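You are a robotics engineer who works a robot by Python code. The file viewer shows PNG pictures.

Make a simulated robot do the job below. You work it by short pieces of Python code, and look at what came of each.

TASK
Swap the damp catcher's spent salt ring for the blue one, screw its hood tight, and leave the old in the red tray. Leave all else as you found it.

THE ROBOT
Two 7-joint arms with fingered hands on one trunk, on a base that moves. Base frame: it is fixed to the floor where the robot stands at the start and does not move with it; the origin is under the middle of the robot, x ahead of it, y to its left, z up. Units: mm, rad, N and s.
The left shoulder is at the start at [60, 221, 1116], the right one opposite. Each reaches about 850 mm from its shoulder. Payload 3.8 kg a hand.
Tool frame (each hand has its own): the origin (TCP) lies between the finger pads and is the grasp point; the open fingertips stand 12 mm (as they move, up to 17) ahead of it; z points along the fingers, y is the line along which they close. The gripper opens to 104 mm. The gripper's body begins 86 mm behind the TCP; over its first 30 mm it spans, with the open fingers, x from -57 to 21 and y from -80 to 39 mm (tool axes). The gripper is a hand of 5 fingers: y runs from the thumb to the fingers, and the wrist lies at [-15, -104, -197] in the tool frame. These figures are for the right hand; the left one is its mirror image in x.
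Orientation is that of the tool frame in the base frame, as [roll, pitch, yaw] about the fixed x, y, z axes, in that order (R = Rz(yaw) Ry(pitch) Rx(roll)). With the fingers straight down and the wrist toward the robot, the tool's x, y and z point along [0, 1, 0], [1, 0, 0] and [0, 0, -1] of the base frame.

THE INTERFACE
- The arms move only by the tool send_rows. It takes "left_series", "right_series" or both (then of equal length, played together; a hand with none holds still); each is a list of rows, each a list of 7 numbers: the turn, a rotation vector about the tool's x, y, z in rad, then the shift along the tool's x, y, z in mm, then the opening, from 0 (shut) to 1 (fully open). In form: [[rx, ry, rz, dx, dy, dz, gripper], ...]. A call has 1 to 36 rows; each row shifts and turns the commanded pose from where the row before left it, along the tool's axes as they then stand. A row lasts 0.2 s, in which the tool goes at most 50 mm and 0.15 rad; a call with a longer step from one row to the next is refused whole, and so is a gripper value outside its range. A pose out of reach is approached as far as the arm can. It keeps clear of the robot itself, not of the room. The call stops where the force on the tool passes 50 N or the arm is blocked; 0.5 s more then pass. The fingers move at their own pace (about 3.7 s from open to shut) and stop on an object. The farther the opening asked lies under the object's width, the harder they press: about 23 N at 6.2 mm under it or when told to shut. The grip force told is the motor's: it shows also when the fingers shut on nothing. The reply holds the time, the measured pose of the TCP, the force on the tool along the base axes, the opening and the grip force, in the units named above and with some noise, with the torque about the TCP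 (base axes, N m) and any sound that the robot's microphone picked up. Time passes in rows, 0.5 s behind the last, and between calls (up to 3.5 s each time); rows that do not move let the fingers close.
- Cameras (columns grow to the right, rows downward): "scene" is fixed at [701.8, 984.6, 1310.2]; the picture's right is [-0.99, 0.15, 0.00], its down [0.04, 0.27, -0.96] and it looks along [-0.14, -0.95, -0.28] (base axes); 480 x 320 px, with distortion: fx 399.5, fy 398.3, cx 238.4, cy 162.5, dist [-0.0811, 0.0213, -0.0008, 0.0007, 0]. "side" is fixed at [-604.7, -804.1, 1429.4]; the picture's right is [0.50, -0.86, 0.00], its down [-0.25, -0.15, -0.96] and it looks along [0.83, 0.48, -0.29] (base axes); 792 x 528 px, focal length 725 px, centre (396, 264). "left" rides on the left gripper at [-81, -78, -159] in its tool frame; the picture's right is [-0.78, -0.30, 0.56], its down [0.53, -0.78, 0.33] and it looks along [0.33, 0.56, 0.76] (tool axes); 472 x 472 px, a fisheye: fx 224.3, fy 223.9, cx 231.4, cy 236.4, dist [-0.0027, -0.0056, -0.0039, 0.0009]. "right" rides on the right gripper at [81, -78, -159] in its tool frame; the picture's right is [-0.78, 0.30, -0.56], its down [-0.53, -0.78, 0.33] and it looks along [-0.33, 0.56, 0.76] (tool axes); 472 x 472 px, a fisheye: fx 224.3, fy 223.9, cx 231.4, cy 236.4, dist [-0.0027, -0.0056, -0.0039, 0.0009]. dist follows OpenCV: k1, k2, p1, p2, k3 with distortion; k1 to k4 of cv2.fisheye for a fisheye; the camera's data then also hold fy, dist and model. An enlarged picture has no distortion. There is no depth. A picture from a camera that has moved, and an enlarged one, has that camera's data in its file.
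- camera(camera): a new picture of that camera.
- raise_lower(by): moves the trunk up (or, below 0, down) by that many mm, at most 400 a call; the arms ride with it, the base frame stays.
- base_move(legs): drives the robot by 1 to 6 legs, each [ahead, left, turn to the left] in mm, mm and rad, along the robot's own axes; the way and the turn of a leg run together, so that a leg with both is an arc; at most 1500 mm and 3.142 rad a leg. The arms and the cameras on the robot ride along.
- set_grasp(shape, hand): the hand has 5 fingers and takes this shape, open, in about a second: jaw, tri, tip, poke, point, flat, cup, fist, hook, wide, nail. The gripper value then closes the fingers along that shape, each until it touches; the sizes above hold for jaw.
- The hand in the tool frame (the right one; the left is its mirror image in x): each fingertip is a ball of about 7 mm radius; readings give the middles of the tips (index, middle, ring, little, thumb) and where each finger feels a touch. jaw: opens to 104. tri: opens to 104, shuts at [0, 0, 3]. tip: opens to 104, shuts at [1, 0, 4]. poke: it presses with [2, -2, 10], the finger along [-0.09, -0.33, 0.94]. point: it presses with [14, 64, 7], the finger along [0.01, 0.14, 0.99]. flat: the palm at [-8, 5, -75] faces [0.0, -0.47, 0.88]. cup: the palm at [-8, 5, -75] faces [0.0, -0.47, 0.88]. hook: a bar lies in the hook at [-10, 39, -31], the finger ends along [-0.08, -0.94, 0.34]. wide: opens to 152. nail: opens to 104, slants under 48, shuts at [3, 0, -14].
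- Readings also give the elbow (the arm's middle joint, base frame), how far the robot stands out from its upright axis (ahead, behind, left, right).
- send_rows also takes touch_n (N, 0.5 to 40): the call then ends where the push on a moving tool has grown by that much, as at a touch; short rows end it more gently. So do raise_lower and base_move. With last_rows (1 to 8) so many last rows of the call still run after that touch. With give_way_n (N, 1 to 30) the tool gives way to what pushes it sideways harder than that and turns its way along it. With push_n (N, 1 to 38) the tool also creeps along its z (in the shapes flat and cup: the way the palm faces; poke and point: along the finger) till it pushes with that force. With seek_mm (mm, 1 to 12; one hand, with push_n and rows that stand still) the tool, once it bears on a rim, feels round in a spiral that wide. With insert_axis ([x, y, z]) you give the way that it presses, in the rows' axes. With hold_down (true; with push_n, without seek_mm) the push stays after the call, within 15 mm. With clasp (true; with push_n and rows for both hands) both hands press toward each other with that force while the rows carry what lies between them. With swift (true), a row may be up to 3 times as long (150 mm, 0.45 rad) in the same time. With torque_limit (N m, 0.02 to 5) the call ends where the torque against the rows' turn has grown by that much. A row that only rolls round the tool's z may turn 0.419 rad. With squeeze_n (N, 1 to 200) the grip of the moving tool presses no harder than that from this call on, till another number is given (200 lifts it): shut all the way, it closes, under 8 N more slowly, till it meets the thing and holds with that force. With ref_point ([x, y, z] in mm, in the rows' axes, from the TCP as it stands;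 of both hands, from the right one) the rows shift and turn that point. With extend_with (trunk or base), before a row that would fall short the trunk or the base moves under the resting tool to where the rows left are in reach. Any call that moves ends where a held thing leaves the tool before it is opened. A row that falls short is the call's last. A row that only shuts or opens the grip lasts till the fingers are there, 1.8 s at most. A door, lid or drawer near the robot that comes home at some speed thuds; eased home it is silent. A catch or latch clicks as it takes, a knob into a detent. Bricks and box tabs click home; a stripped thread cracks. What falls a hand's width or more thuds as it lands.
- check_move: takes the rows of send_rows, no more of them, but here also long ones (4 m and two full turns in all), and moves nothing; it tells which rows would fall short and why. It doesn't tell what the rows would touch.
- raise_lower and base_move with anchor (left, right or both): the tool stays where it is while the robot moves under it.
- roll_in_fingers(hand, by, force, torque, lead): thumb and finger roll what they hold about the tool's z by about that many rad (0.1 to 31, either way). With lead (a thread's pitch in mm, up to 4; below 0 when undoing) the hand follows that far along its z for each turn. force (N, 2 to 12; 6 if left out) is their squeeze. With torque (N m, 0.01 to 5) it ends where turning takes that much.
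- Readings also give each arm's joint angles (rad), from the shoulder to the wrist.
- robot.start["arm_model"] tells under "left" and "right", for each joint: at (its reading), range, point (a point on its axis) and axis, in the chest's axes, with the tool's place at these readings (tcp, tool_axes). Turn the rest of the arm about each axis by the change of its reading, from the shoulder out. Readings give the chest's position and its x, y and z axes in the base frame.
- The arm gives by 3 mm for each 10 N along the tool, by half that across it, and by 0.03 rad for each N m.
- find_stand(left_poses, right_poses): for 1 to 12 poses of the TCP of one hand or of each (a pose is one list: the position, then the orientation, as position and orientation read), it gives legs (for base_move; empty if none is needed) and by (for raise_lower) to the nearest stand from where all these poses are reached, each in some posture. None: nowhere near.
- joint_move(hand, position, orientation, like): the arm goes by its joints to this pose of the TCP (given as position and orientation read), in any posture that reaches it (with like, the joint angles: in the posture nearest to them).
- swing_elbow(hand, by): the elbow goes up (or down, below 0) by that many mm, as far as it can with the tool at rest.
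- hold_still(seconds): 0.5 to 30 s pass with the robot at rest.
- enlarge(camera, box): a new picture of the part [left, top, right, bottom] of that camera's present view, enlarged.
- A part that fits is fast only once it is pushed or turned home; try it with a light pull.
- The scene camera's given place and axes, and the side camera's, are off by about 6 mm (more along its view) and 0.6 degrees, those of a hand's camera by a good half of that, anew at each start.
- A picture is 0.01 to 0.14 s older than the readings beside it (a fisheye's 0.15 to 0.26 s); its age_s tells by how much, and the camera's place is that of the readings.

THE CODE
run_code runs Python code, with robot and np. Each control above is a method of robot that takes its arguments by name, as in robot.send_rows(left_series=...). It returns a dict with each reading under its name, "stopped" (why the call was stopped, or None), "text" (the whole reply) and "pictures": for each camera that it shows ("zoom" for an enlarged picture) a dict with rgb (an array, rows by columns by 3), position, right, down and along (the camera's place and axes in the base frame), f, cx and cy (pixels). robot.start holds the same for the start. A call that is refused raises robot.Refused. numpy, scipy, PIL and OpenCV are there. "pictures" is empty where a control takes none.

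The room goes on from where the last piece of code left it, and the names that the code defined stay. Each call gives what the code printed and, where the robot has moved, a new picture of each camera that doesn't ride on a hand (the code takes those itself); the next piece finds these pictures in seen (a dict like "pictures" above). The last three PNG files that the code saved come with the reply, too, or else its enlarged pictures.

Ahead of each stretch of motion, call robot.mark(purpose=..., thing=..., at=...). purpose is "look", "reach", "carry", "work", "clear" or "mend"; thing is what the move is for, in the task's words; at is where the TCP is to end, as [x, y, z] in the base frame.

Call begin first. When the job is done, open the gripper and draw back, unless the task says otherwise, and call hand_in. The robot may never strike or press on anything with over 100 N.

Request:
begin()

```text
The code runs in /workdir/runs/start0.
clock: 0.0
left_position: [481.8, 176.9, 1036.6]
left_orientation: [-3.142, 0.001, 1.572]
left_ft_force: [0.5, -0.3, 0.0]
left_ft_torque: [0.01, -0.02, -0.01]
left_width: 103.6
left_finger_force: 0.0
left_shape: jaw
left_fingertips: [[-6.9, 57.4, 2.4], [11.4, 59.3, 3.6], [28.1, 60.2, -0.1], [43.3, 56.4, -19.3], [0.5, -58.8, 2.1]]
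left_joint angles: [1.121, 0.679, -0.464, 2.185, 0.831, -2.009, 0.796]
left_elbow: [265.7, 392.2, 1000.6]
right_position: [402.7, -213.0, 1068.2]
right_orientation: [-3.141, -0.002, 1.571]
right_ft_force: [0.5, 0.5, -0.6]
right_ft_torque: [0.0, 0.04, -0.03]
right_width: 103.8
right_finger_force: 0.1
right_shape: jaw
right_fingertips: [[6.1, 57.5, 2.8], [-11.0, 59.0, 4.0], [-28.4, 58.9, 0.0], [-42.4, 57.1, -18.6], [-0.2, -58.9, 2.4]]
right_joint angles: [0.106, 1.967, 0.583, 2.402, 1.651, -1.239, 1.059]
right_elbow: [91.2, -485.9, 1243.3]
trunk travel left (down, up): [-197.0, 259.0]
robot x, y, heading: [-0.5, 0.4, 0.001]
stands out: [558.0, 316.0, 471.0, 560.0]
chest position: [22.0, 0.6, 1122.1]
chest axes: [[0.9844, 0.0, -0.1758], [0.0, 1.0, 0.0], [0.1758, 0.0, 0.9844]]
at 0 s; pictures: scene, side
```

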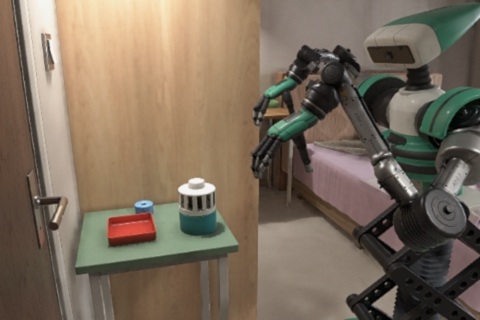

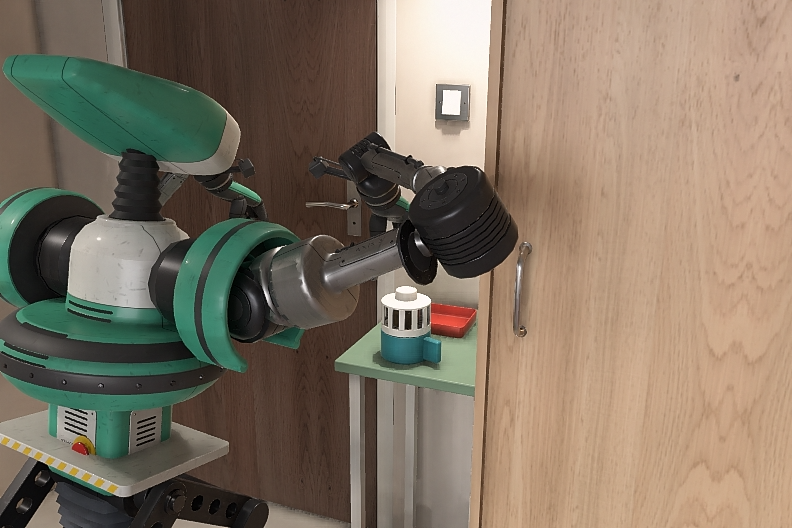

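```python
from PIL import Image
import cv2
print(robot.start.keys())
print(robot.start['arm_model'])
def save(p,name,scale=1):
    im=Image.fromarray(np.asarray(p['rgb']).astype(np.uint8))
    if scale!=1: im=im.resize((int(im.width*scale),int(im.height*scale)),Image.LANCZOS)
    im.save(name)
def info(p): return {k:v for k,v in p.items() if k!='rgb'}
for k,p in robot.start['pictures'].items(): print(k,info(p))
z1=robot.enlarge(camera='scene',box=[70,160,250,280])['pictures']['zoom']; save(z1,'z1.png'); print(info(z1),z1['rgb'].shape)
z2=robot.enlarge(camera='side',box=[325,270,505,390])['pictures']['zoom']; save(z2,'z2.png'); print(info(z2),z2['rgb'].shape)
```

```text
dict_keys(['stopped', 'text', 'clock', 'left_position', 'left_orientation', 'left_ft_force', 'left_ft_torque', 'left_width', 'left_finger_force', 'left_shape', 'left_fingertips', 'left_joint angles', 'left_elbow', 'right_position', 'right_orientation', 'right_ft_force', 'right_ft_torque', 'right_width', 'right_finger_force', 'right_shape', 'right_fingertips', 'right_joint angles', 'right_elbow', 'trunk travel left (down, up)', 'robot x, y, heading', 'stands out', 'chest position', 'chest axes', 'pictures', 'arm_model'])
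{'left': {'at': [1.12068, 0.67928, -0.46373, 2.18533, 0.8306, -2.00922, 0.79535], 'range': [[-1.15192, 2.96706], [-0.40143, 2.56563], [-2.56563, 2.56563], [0.03491, 2.51327], [-2.86234, 2.86234], [-2.00713, 2.00713], [-3.00197, 3.00197]], 'point': [[39.7, 152.1, 0.2], [39.7, 221.1, 0.2], [101.1, 276.2, -29.4], [263.3, 394.3, -78.4], [303.8, 335.7, 4.2], [330.7, 191.5, 172.2], [371.0, 191.5, 134.7]], 'axis': [[0.0, -1.0, 0.0], [0.4348, 0.0, 0.9005], [-0.7007, -0.6282, 0.3383], [0.3115, -0.6959, -0.6471], [-0.1206, 0.6465, -0.7533], [-0.4859, -0.7002, -0.5231], [-0.7326, -0.0001, 0.6806]], 'slides': [False, False, False, False, False, False, False], 'tcp': [468.2, 176.5, -3.7], 'tool_axes': [[-0.0002, 1.0, -0.0001], [0.9845, 0.0002, 0.1755], [0.1755, 0.0, -0.9845]]}, 'right': {'at': [0.10734, 1.96681, 0.58311, 2.40157, 1.65038, -1.23988, 1.05994], 'range': [[-1.15192, 2.96706], [-0.40143, 2.56563], [-2.56563, 2.56563], [0.03491, 2.51327], [-2.86234, 2.86234], [-2.00713, 2.00713], [-3.00197, 3.00197]], 'point': [[39.7, -152.1, 0.2], [39.7, -221.1, 0.2], [36.1, -301.9, 33.8], [50.5, -484.2, 129.8], [124.7, -411.4, 162.8], [248.2, -227.5, 189.1], [288.5, -227.6, 151.7]], 'axis': [[0.0, -1.0, 0.0], [-0.9942, 0.0, -0.1073], [-0.0414, -0.9226, 0.3835], [-0.6302, 0.322, 0.7065], [0.5534, 0.8245, 0.1179], [0.5931, -0.4894, 0.6393], [0.7329, -0.0007, -0.6803]], 'slides': [False, False, False, False, False, False, False], 'tcp': [385.7, -212.7, 13.3], 'tool_axes': [[0.0008, 1.0, -0.0001], [0.9844, -0.0008, 0.1759], [0.1759, -0.0003, -0.9844]]}}
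scene {'position': array([ 701.8,  984.6, 1310.2]), 'right': array([-0.9888,  0.1491,  0.    ]), 'down': array([ 0.0414,  0.2742, -0.9608]), 'along': array([-0.1433, -0.95  , -0.2773]), 'f': 399.5, 'cx': 238.4, 'cy': 162.5, 'fy': 398.3, 'dist': array([-0.0811,  0.0213, -0.0008,  0.0007,  0.    ]), 'model': 'radial', 'age_s': 0.116}
right {'position': array([ 325.8, -132.2, 1226.4]), 'right': array([ 0.2964, -0.7758,  0.557 ]), 'down': array([-0.7777, -0.5347, -0.3308]), 'along': array([ 0.5544, -0.3351, -0.7618]), 'f': 224.3, 'cx': 231.4, 'cy': 236.4, 'fy': 223.9, 'dist': array([-0.0027, -0.0056, -0.0039,  0.0009]), 'model': 'fisheye', 'age_s': 0.213}
left {'position': array([ 402.1,   94.8, 1195.1]), 'right': array([-0.2964, -0.7775, -0.5548]), 'down': array([-0.7774,  0.5338, -0.3326]), 'along': array([ 0.5547,  0.3327, -0.7626]), 'f': 224.3, 'cx': 231.4, 'cy': 236.4, 'fy': 223.9, 'dist': array([-0.0027, -0.0056, -0.0039,  0.0009]), 'model': 'fisheye', 'age_s': 0.218}
side {'position': array([-604.7, -804.1, 1429.4]), 'right': array([ 0.502 , -0.8648,  0.    ]), 'down': array([-0.25  , -0.1451, -0.9573]), 'along': array([ 0.8279,  0.4806, -0.2891]), 'f': 725.3, 'cx': 396.0, 'cy': 264.0, 'age_s': 0.133}
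{'position': array([ 701.8,  984.6, 1310.2]), 'right': array([-0.9888,  0.1491,  0.    ]), 'down': array([ 0.0414,  0.2742, -0.9608]), 'along': array([-0.1433, -0.95  , -0.2773]), 'f': 1038.6, 'cx': 448.7, 'cy': 6.3, 'age_s': 0.116} (320, 480, 3)
{'position': array([-604.7, -804.1, 1429.4]), 'right': array([ 0.502 , -0.8648,  0.    ]), 'down': array([-0.25  , -0.1451, -0.9573]), 'along': array([ 0.8279,  0.4806, -0.2891]), 'f': 3191.5, 'cx': 312.4, 'cy': -26.4, 'age_s': 0.133} (528, 792, 3)
at 0 s; pictures: z1.png, z2.png
```

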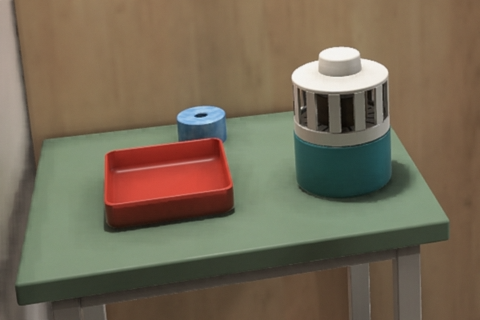

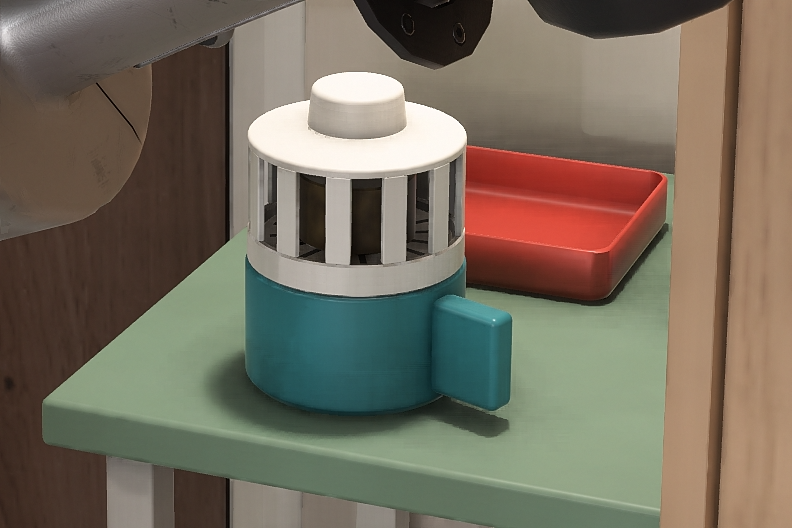

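```python
L0=robot.camera(camera='left')['pictures']['left']; save(L0,'L0.png',2)
R0=robot.camera(camera='right')['pictures']['right']; save(R0,'R0.png',2)
S0=robot.camera(camera='scene')['pictures']['scene']; save(S0,'S0.png',3)
```

```text
at 0 s; pictures: L0.png, R0.png, S0.png
```

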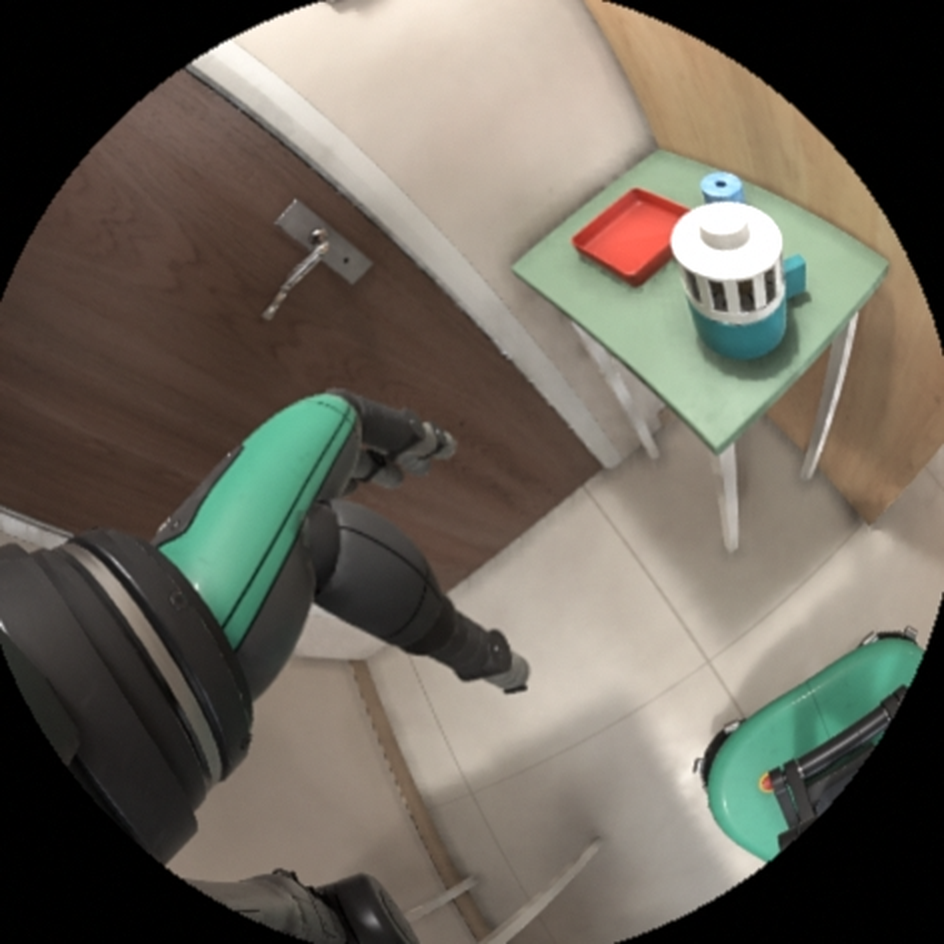

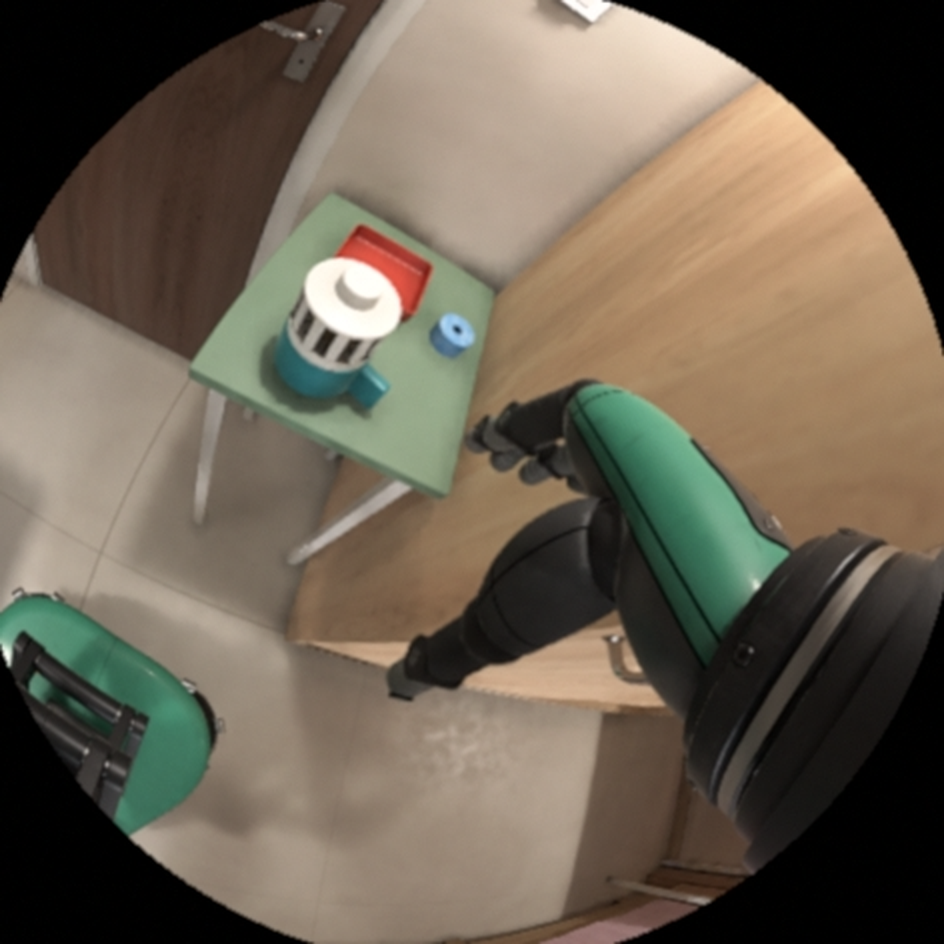

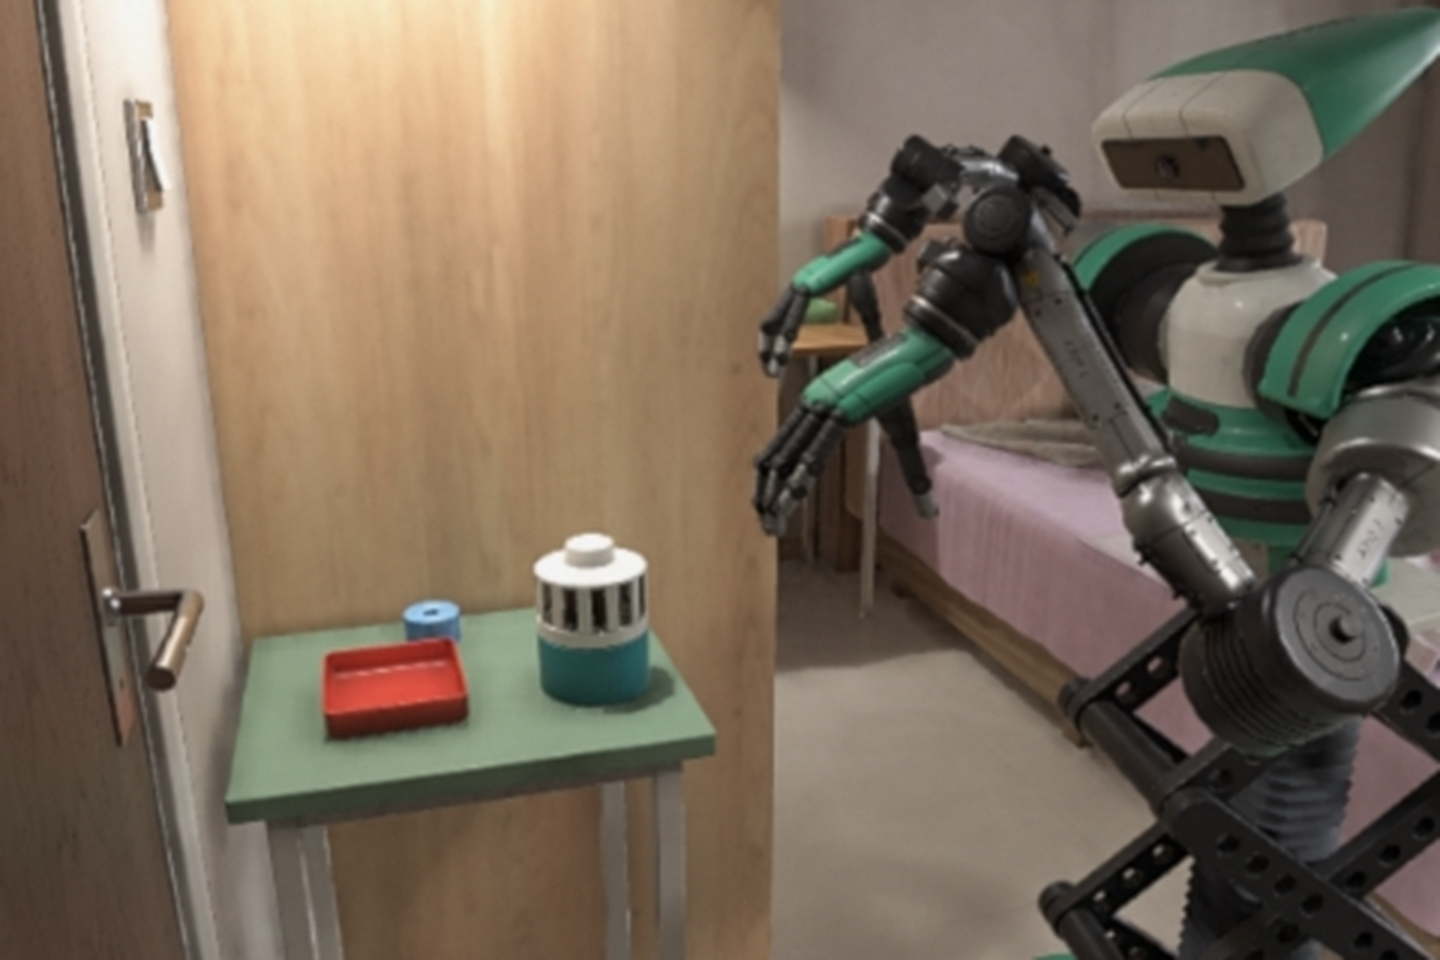

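```python
from scipy.spatial.transform import Rotation as Rot
from scipy.optimize import least_squares
np.set_printoptions(precision=3,suppress=True,linewidth=160)
def camR(p):
    M=np.array([p['right'],p['down'],p['along']],float)
    U,S,Vt=np.linalg.svd(M); return U@Vt
def camK(p): return np.array([[p['f'],0,p['cx']],[0,p.get('fy',p['f']),p['cy']],[0,0,1.]])
def ray(p,u,v):
    K=camK(p); pt=np.array([[[u,v]]],float)
    if p.get('model')=='fisheye': n=cv2.fisheye.undistortPoints(pt,K,np.array(p['dist'],float))[0,0]
    elif p.get('dist') is not None: n=cv2.undistortPoints(pt,K,np.array(p['dist'],float))[0,0]
    else: n=np.array([(u-K[0,2])/K[0,0],(v-K[1,2])/K[1,1]])
    d=camR(p).T@np.array([n[0],n[1],1.]); return np.array(p['position'],float),d/np.linalg.norm(d)
def proj(p,X):
    X=np.atleast_2d(np.array(X,float)); Xc=(X-np.array(p['position']))@camR(p).T; K=camK(p)
    if p.get('model')=='fisheye':
        r=np.hypot(Xc[:,0],Xc[:,1]); th=np.arctan2(r,Xc[:,2]); k=p['dist']
        td=th*(1+k[0]*th**2+k[1]*th**4+k[2]*th**6+k[3]*th**8)
        return np.c_[K[0,0]*td*Xc[:,0]/r+K[0,2],K[1,1]*td*Xc[:,1]/r+K[1,2]]
    d=np.array(p['dist'],float) if p.get('dist') is not None else np.zeros(5)
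    return cv2.projectPoints(Xc,np.zeros(3),np.zeros(3),K,d)[0][:,0]
def tri(obs):
    A=np.zeros((3,3));b=np.zeros(3);rs=[]
    for p,u,v in obs:
        o,d=ray(p,u,v);M=np.eye(3)-np.outer(d,d);A+=M;b+=M@o;rs.append((o,M))
    X=np.linalg.solve(A,b); return X,[round(float(np.linalg.norm(M@(X-o))),1) for o,M in rs]
def onz(p,u,v,z):
    o,d=ray(p,u,v); return o+d*(z-o[2])/d[2]
zl=robot.enlarge(camera='left',box=[250,50,450,250])['pictures']['zoom']; save(zl,'zl.png',2); print(info(zl),zl['rgb'].shape)
zr=robot.enlarge(camera='right',box=[85,85,255,255])['pictures']['zoom']; save(zr,'zr.png',2); print(info(zr),zr['rgb'].shape)
z3=robot.enlarge(camera='side',box=[345,282,477,370])['pictures']['zoom']; save(z3,'z3.png',1.5); print(info(z3))
```

```text
{'position': array([ 402.1,   94.8, 1195.1]), 'right': array([-0.296, -0.777, -0.555]), 'down': array([-0.777,  0.534, -0.333]), 'along': array([ 0.555,  0.333, -0.763]), 'f': 210.8, 'cx': 19.7, 'cy': 451.9, 'age_s': 0.218} (472, 472, 3)
{'position': array([ 325.8, -132.2, 1226.4]), 'right': array([ 0.296, -0.776,  0.557]), 'down': array([-0.778, -0.535, -0.331]), 'along': array([ 0.554, -0.335, -0.762]), 'f': 428.9, 'cx': 416.4, 'cy': 429.9, 'age_s': 0.213} (472, 472, 3)
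{'position': array([-604.7, -804.1, 1429.4]), 'right': array([ 0.502, -0.865,  0.   ]), 'down': array([-0.25 , -0.145, -0.957]), 'along': array([ 0.828,  0.481, -0.289]), 'f': 4352.0, 'cx': 306.0, 'cy': -108.0, 'age_s': 0.133}
at 0 s; pictures: zl.png, zr.png, z3.png
```

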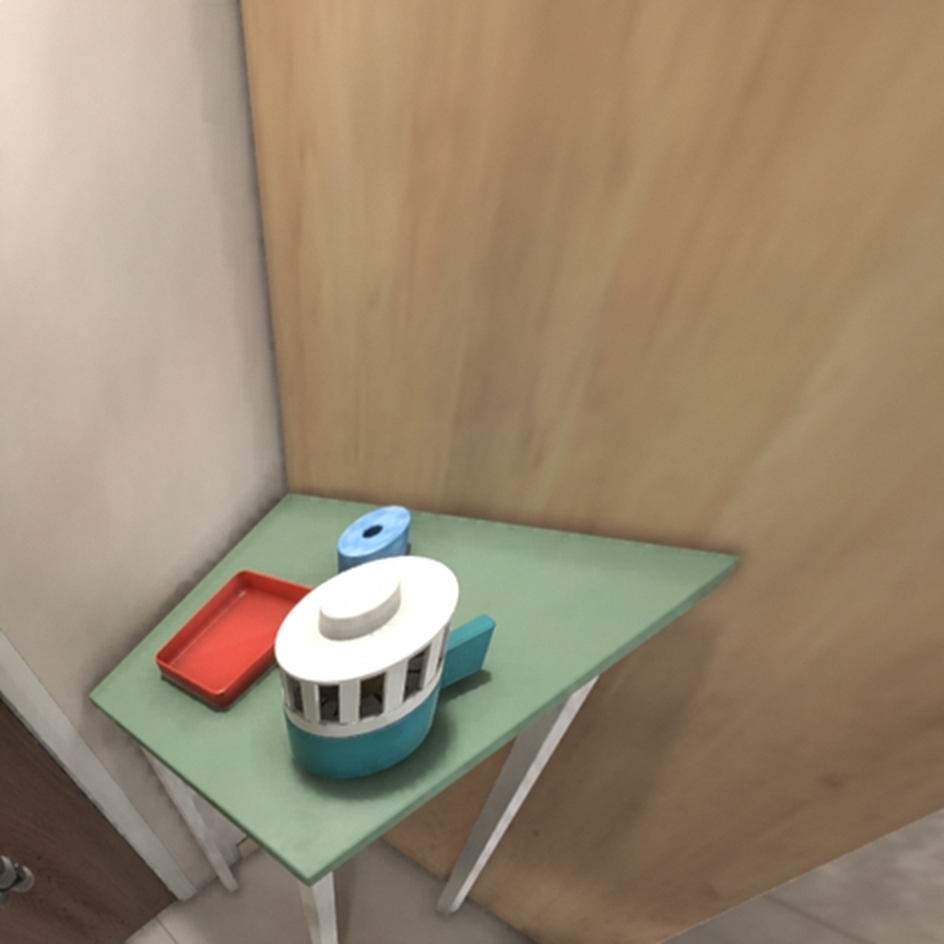

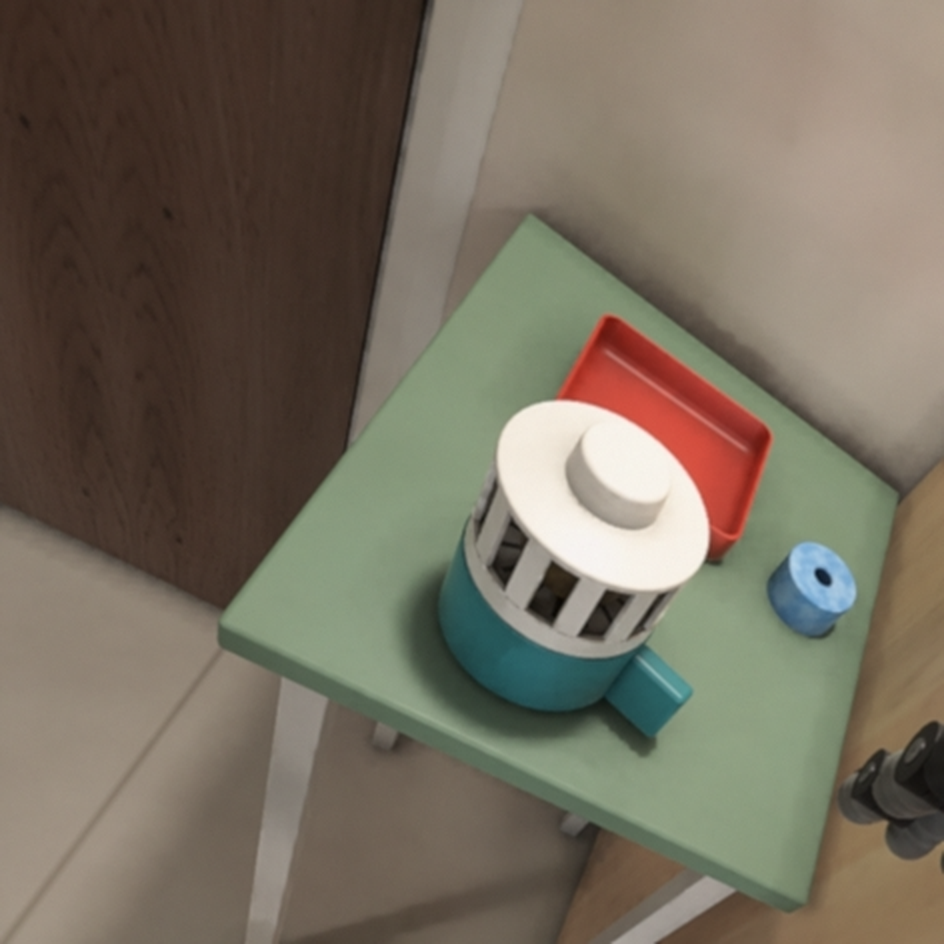

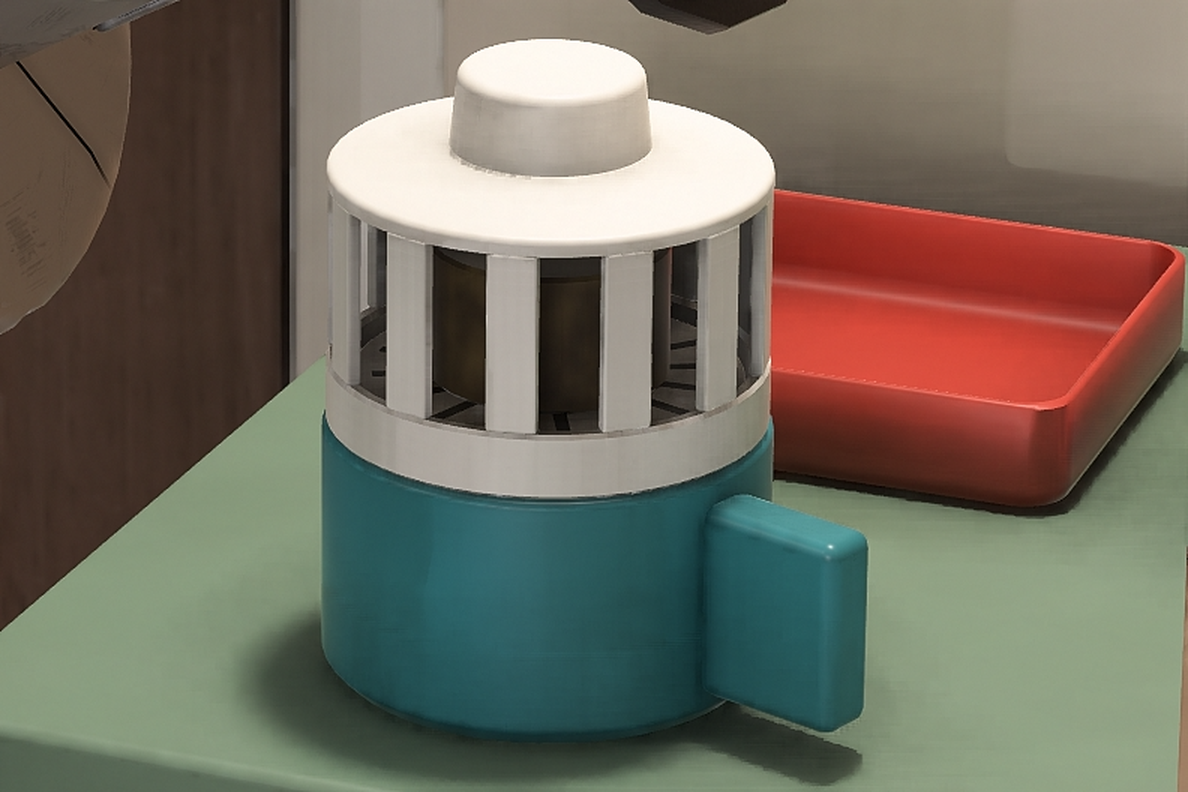

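```python
def O(p,u,v,s=1): return (p,u/s,v/s)
pts={
'knobtop':[O(z1,339.5,54),O(z2,357,87),O(zl,361,596,2),O(zr,626,462,2)],
'tab_nearleft':[O(z1,449,221),O(z2,43,400),O(zl,309,879,2),O(zr,219,623,2)],
'tab_farleft':[O(z1,16,286),O(zl,90,696,2),O(zr,530,214,2)],
'tab_farright':[O(z1,44,139),O(zl,289,493,2),O(zr,899,493,2)],
'tab_nearright':[O(zl,739,556,2),O(zr,805,904,2)],
'blue':[O(z1,201,114.5),O(zl,373,531,2),O(zr,823,577,2)],
'handle_end_top':[O(z3,848,541,1.5),O(zl,490,619,2),O(zr,688,697,2)],
'tray_farleft':[O(z1,104,207),O(zl,156,657,2),O(zr,607,314,2)],
'tray_farright':[O(z1,106,152),O(zl,241,570,2),O(zr,774,432,2),O(z2,668,172)],
'tray_nearright':[O(z1,222,138),O(zr,738,541,2),O(z2,606,253)],
'tray_nearleft':[O(z1,234,188),O(zl,218,697,2)],
}
P={}
for k,o in pts.items():
    P[k],e=tri(o); print(k,P[k],e)
```

```text
knobtop [656.643 -93.313 936.876] [9.7, 3.1, 9.1, 1.3]
tab_nearleft [553.84   18.698 790.395] [4.9, 3.0, 3.9, 1.1]
tab_farleft [968.24   78.845 786.231] [7.2, 7.0, 0.7]
tab_farright [1014.381 -256.48   790.905] [9.1, 8.6, 1.9]
tab_nearright [ 613.326 -324.457  772.493] [0.0, 0.0]
blue [ 820.526 -221.767  825.794] [8.9, 7.7, 3.2]
handle_end_top [ 646.313 -180.942  836.553] [2.2, 2.9, 1.7]
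tray_farleft [899.875  -9.918 816.172] [8.5, 6.4, 2.2]
tray_farright [ 921.329 -142.213  817.435] [9.1, 8.6, 1.0, 2.5]
tray_nearright [ 795.274 -164.919  821.168] [4.7, 3.4, 4.4]
tray_nearleft [771.714 -23.636 823.366] [6.4, 6.4]
at 0 s; pictures: none, as the robot has not moved
```

```python
st=robot.start
def poseR(o): return Rot.from_euler('xyz',o).as_matrix()
def tipsW(r,h):
    R=poseR(r[h+'_orientation']); return np.array(r[h+'_fingertips'])@R.T+np.array(r[h+'_position'])
from PIL import ImageDraw
def overlay(p,name,curves=[],points=[],scale=2,crop=None):
    im=Image.fromarray(np.asarray(p['rgb']).astype(np.uint8)); im=im.resize((int(im.width*scale),int(im.height*scale)),Image.LANCZOS)
    d=ImageDraw.Draw(im)
    for c in curves:
        uv=proj(p,c)*scale; d.line([tuple(x) for x in uv],fill=(255,0,255),width=1)
    for X in points:
        u,v=proj(p,X)[0]*scale; d.line([(u-5,v),(u+5,v)],fill=(255,255,0)); d.line([(u,v-5),(u,v+5)],fill=(255,255,0))
    if crop: im=im.crop([int(c*scale) for c in crop])
    im.save(name)
z4=robot.enlarge(camera='scene',box=[225,95,360,185])['pictures']['zoom']
T=list(tipsW(st,'left'))+list(tipsW(st,'right'))
overlay(z4,'a.png',points=T,scale=3)
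z5=robot.enlarge(camera='scene',box=[150,172,252,240])['pictures']['zoom']; save(z5,'z5.png',3)
z6=robot.enlarge(camera='scene',box=[75,190,171,254])['pictures']['zoom']; save(z6,'z6.png',3)
```

```text
at 0 s; pictures: a.png, z5.png, z6.png
```

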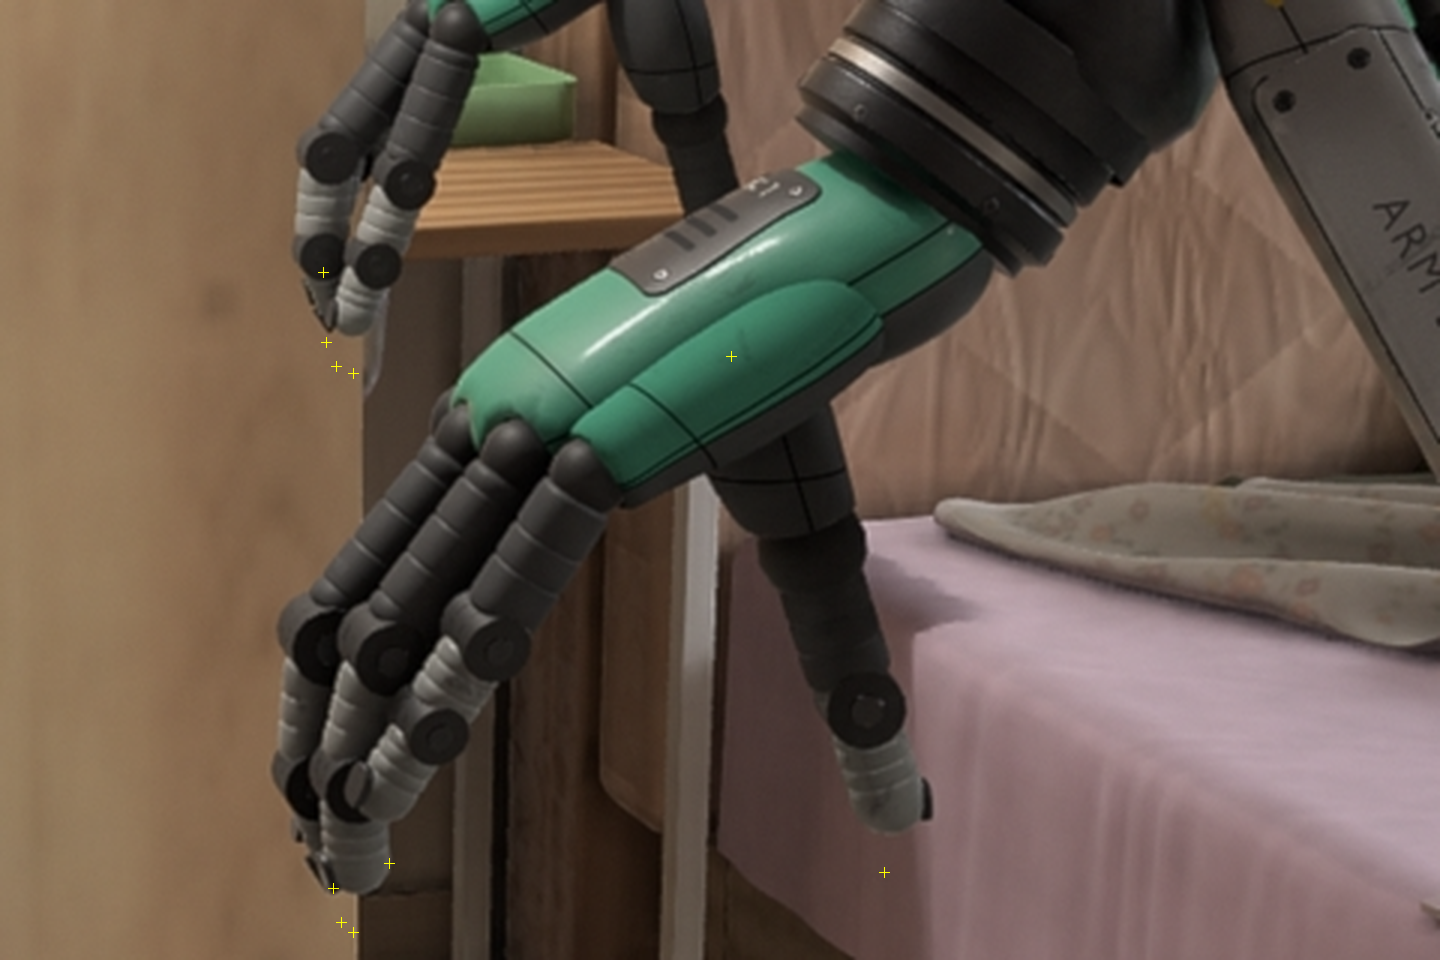

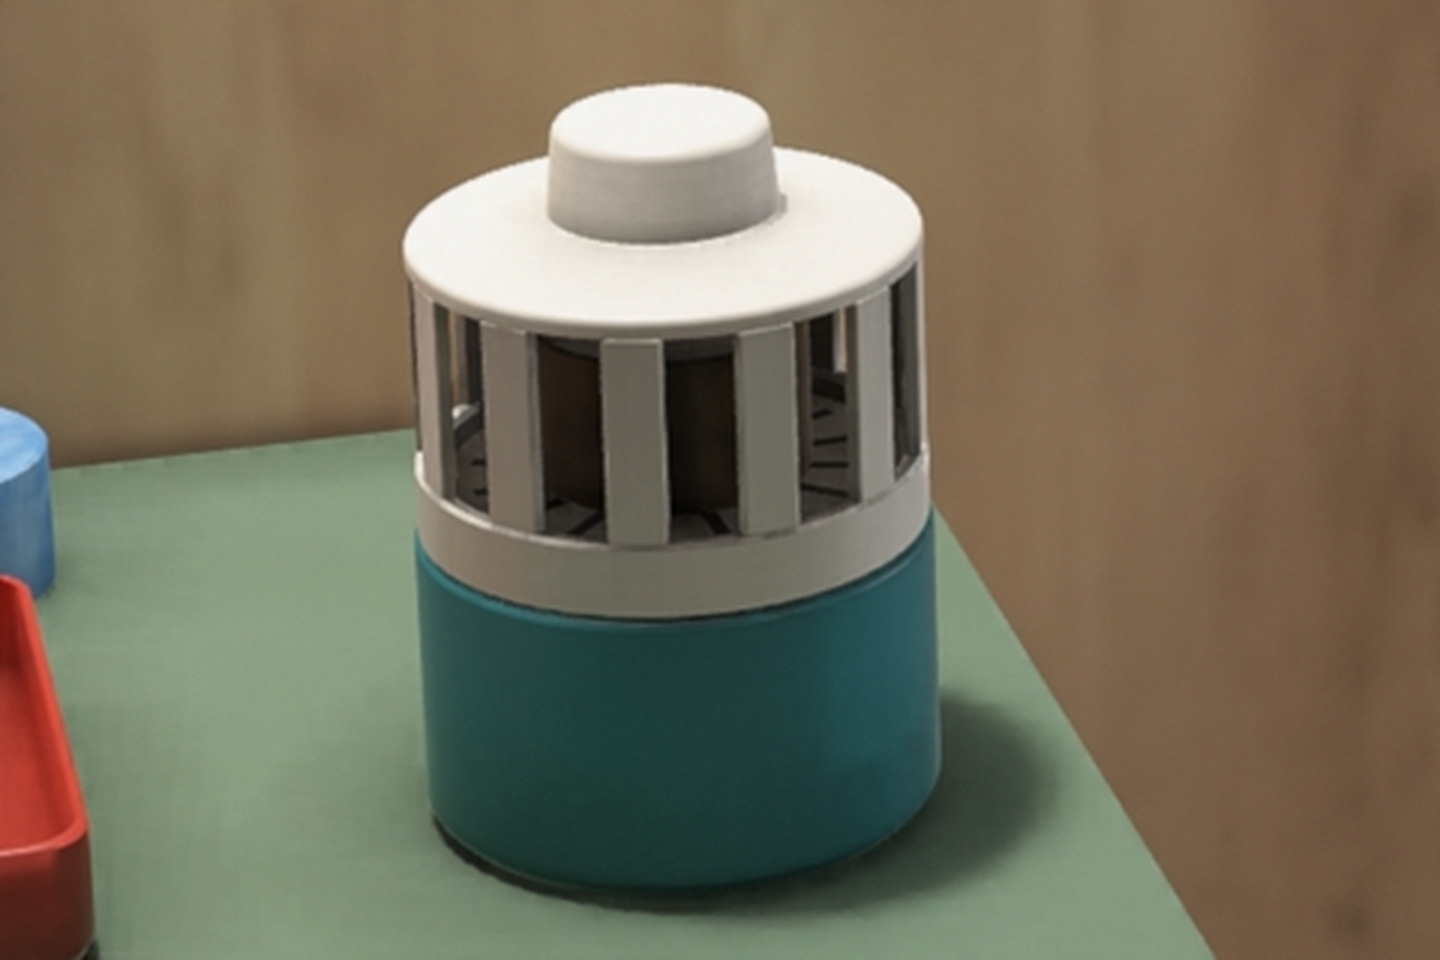

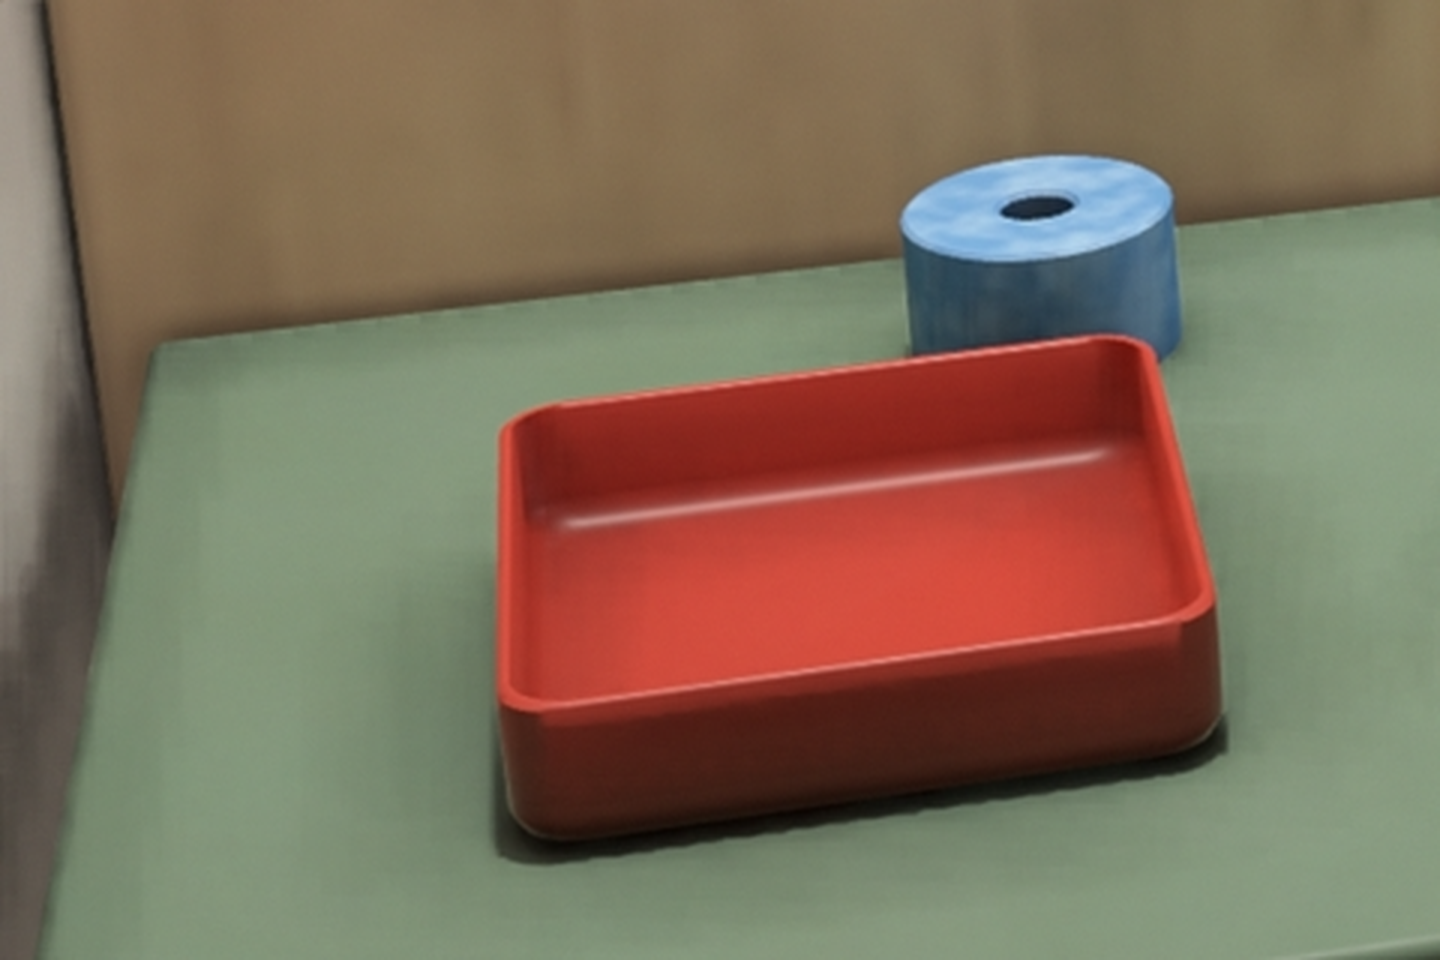

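```python
zlf=robot.enlarge(camera='left',box=[150,190,320,360])['pictures']['zoom']
overlay(zlf,'a.png',points=list(tipsW(st,'left')),scale=2.5)
zrf=robot.enlarge(camera='right',box=[150,190,320,360])['pictures']['zoom']
overlay(zrf,'b.png',points=list(tipsW(st,'right')),scale=2.5)
D0=robot.camera(camera='side')['pictures']['side']; save(D0,'D0.png',2)
```

```text
at 0 s; pictures: a.png, b.png, D0.png
```

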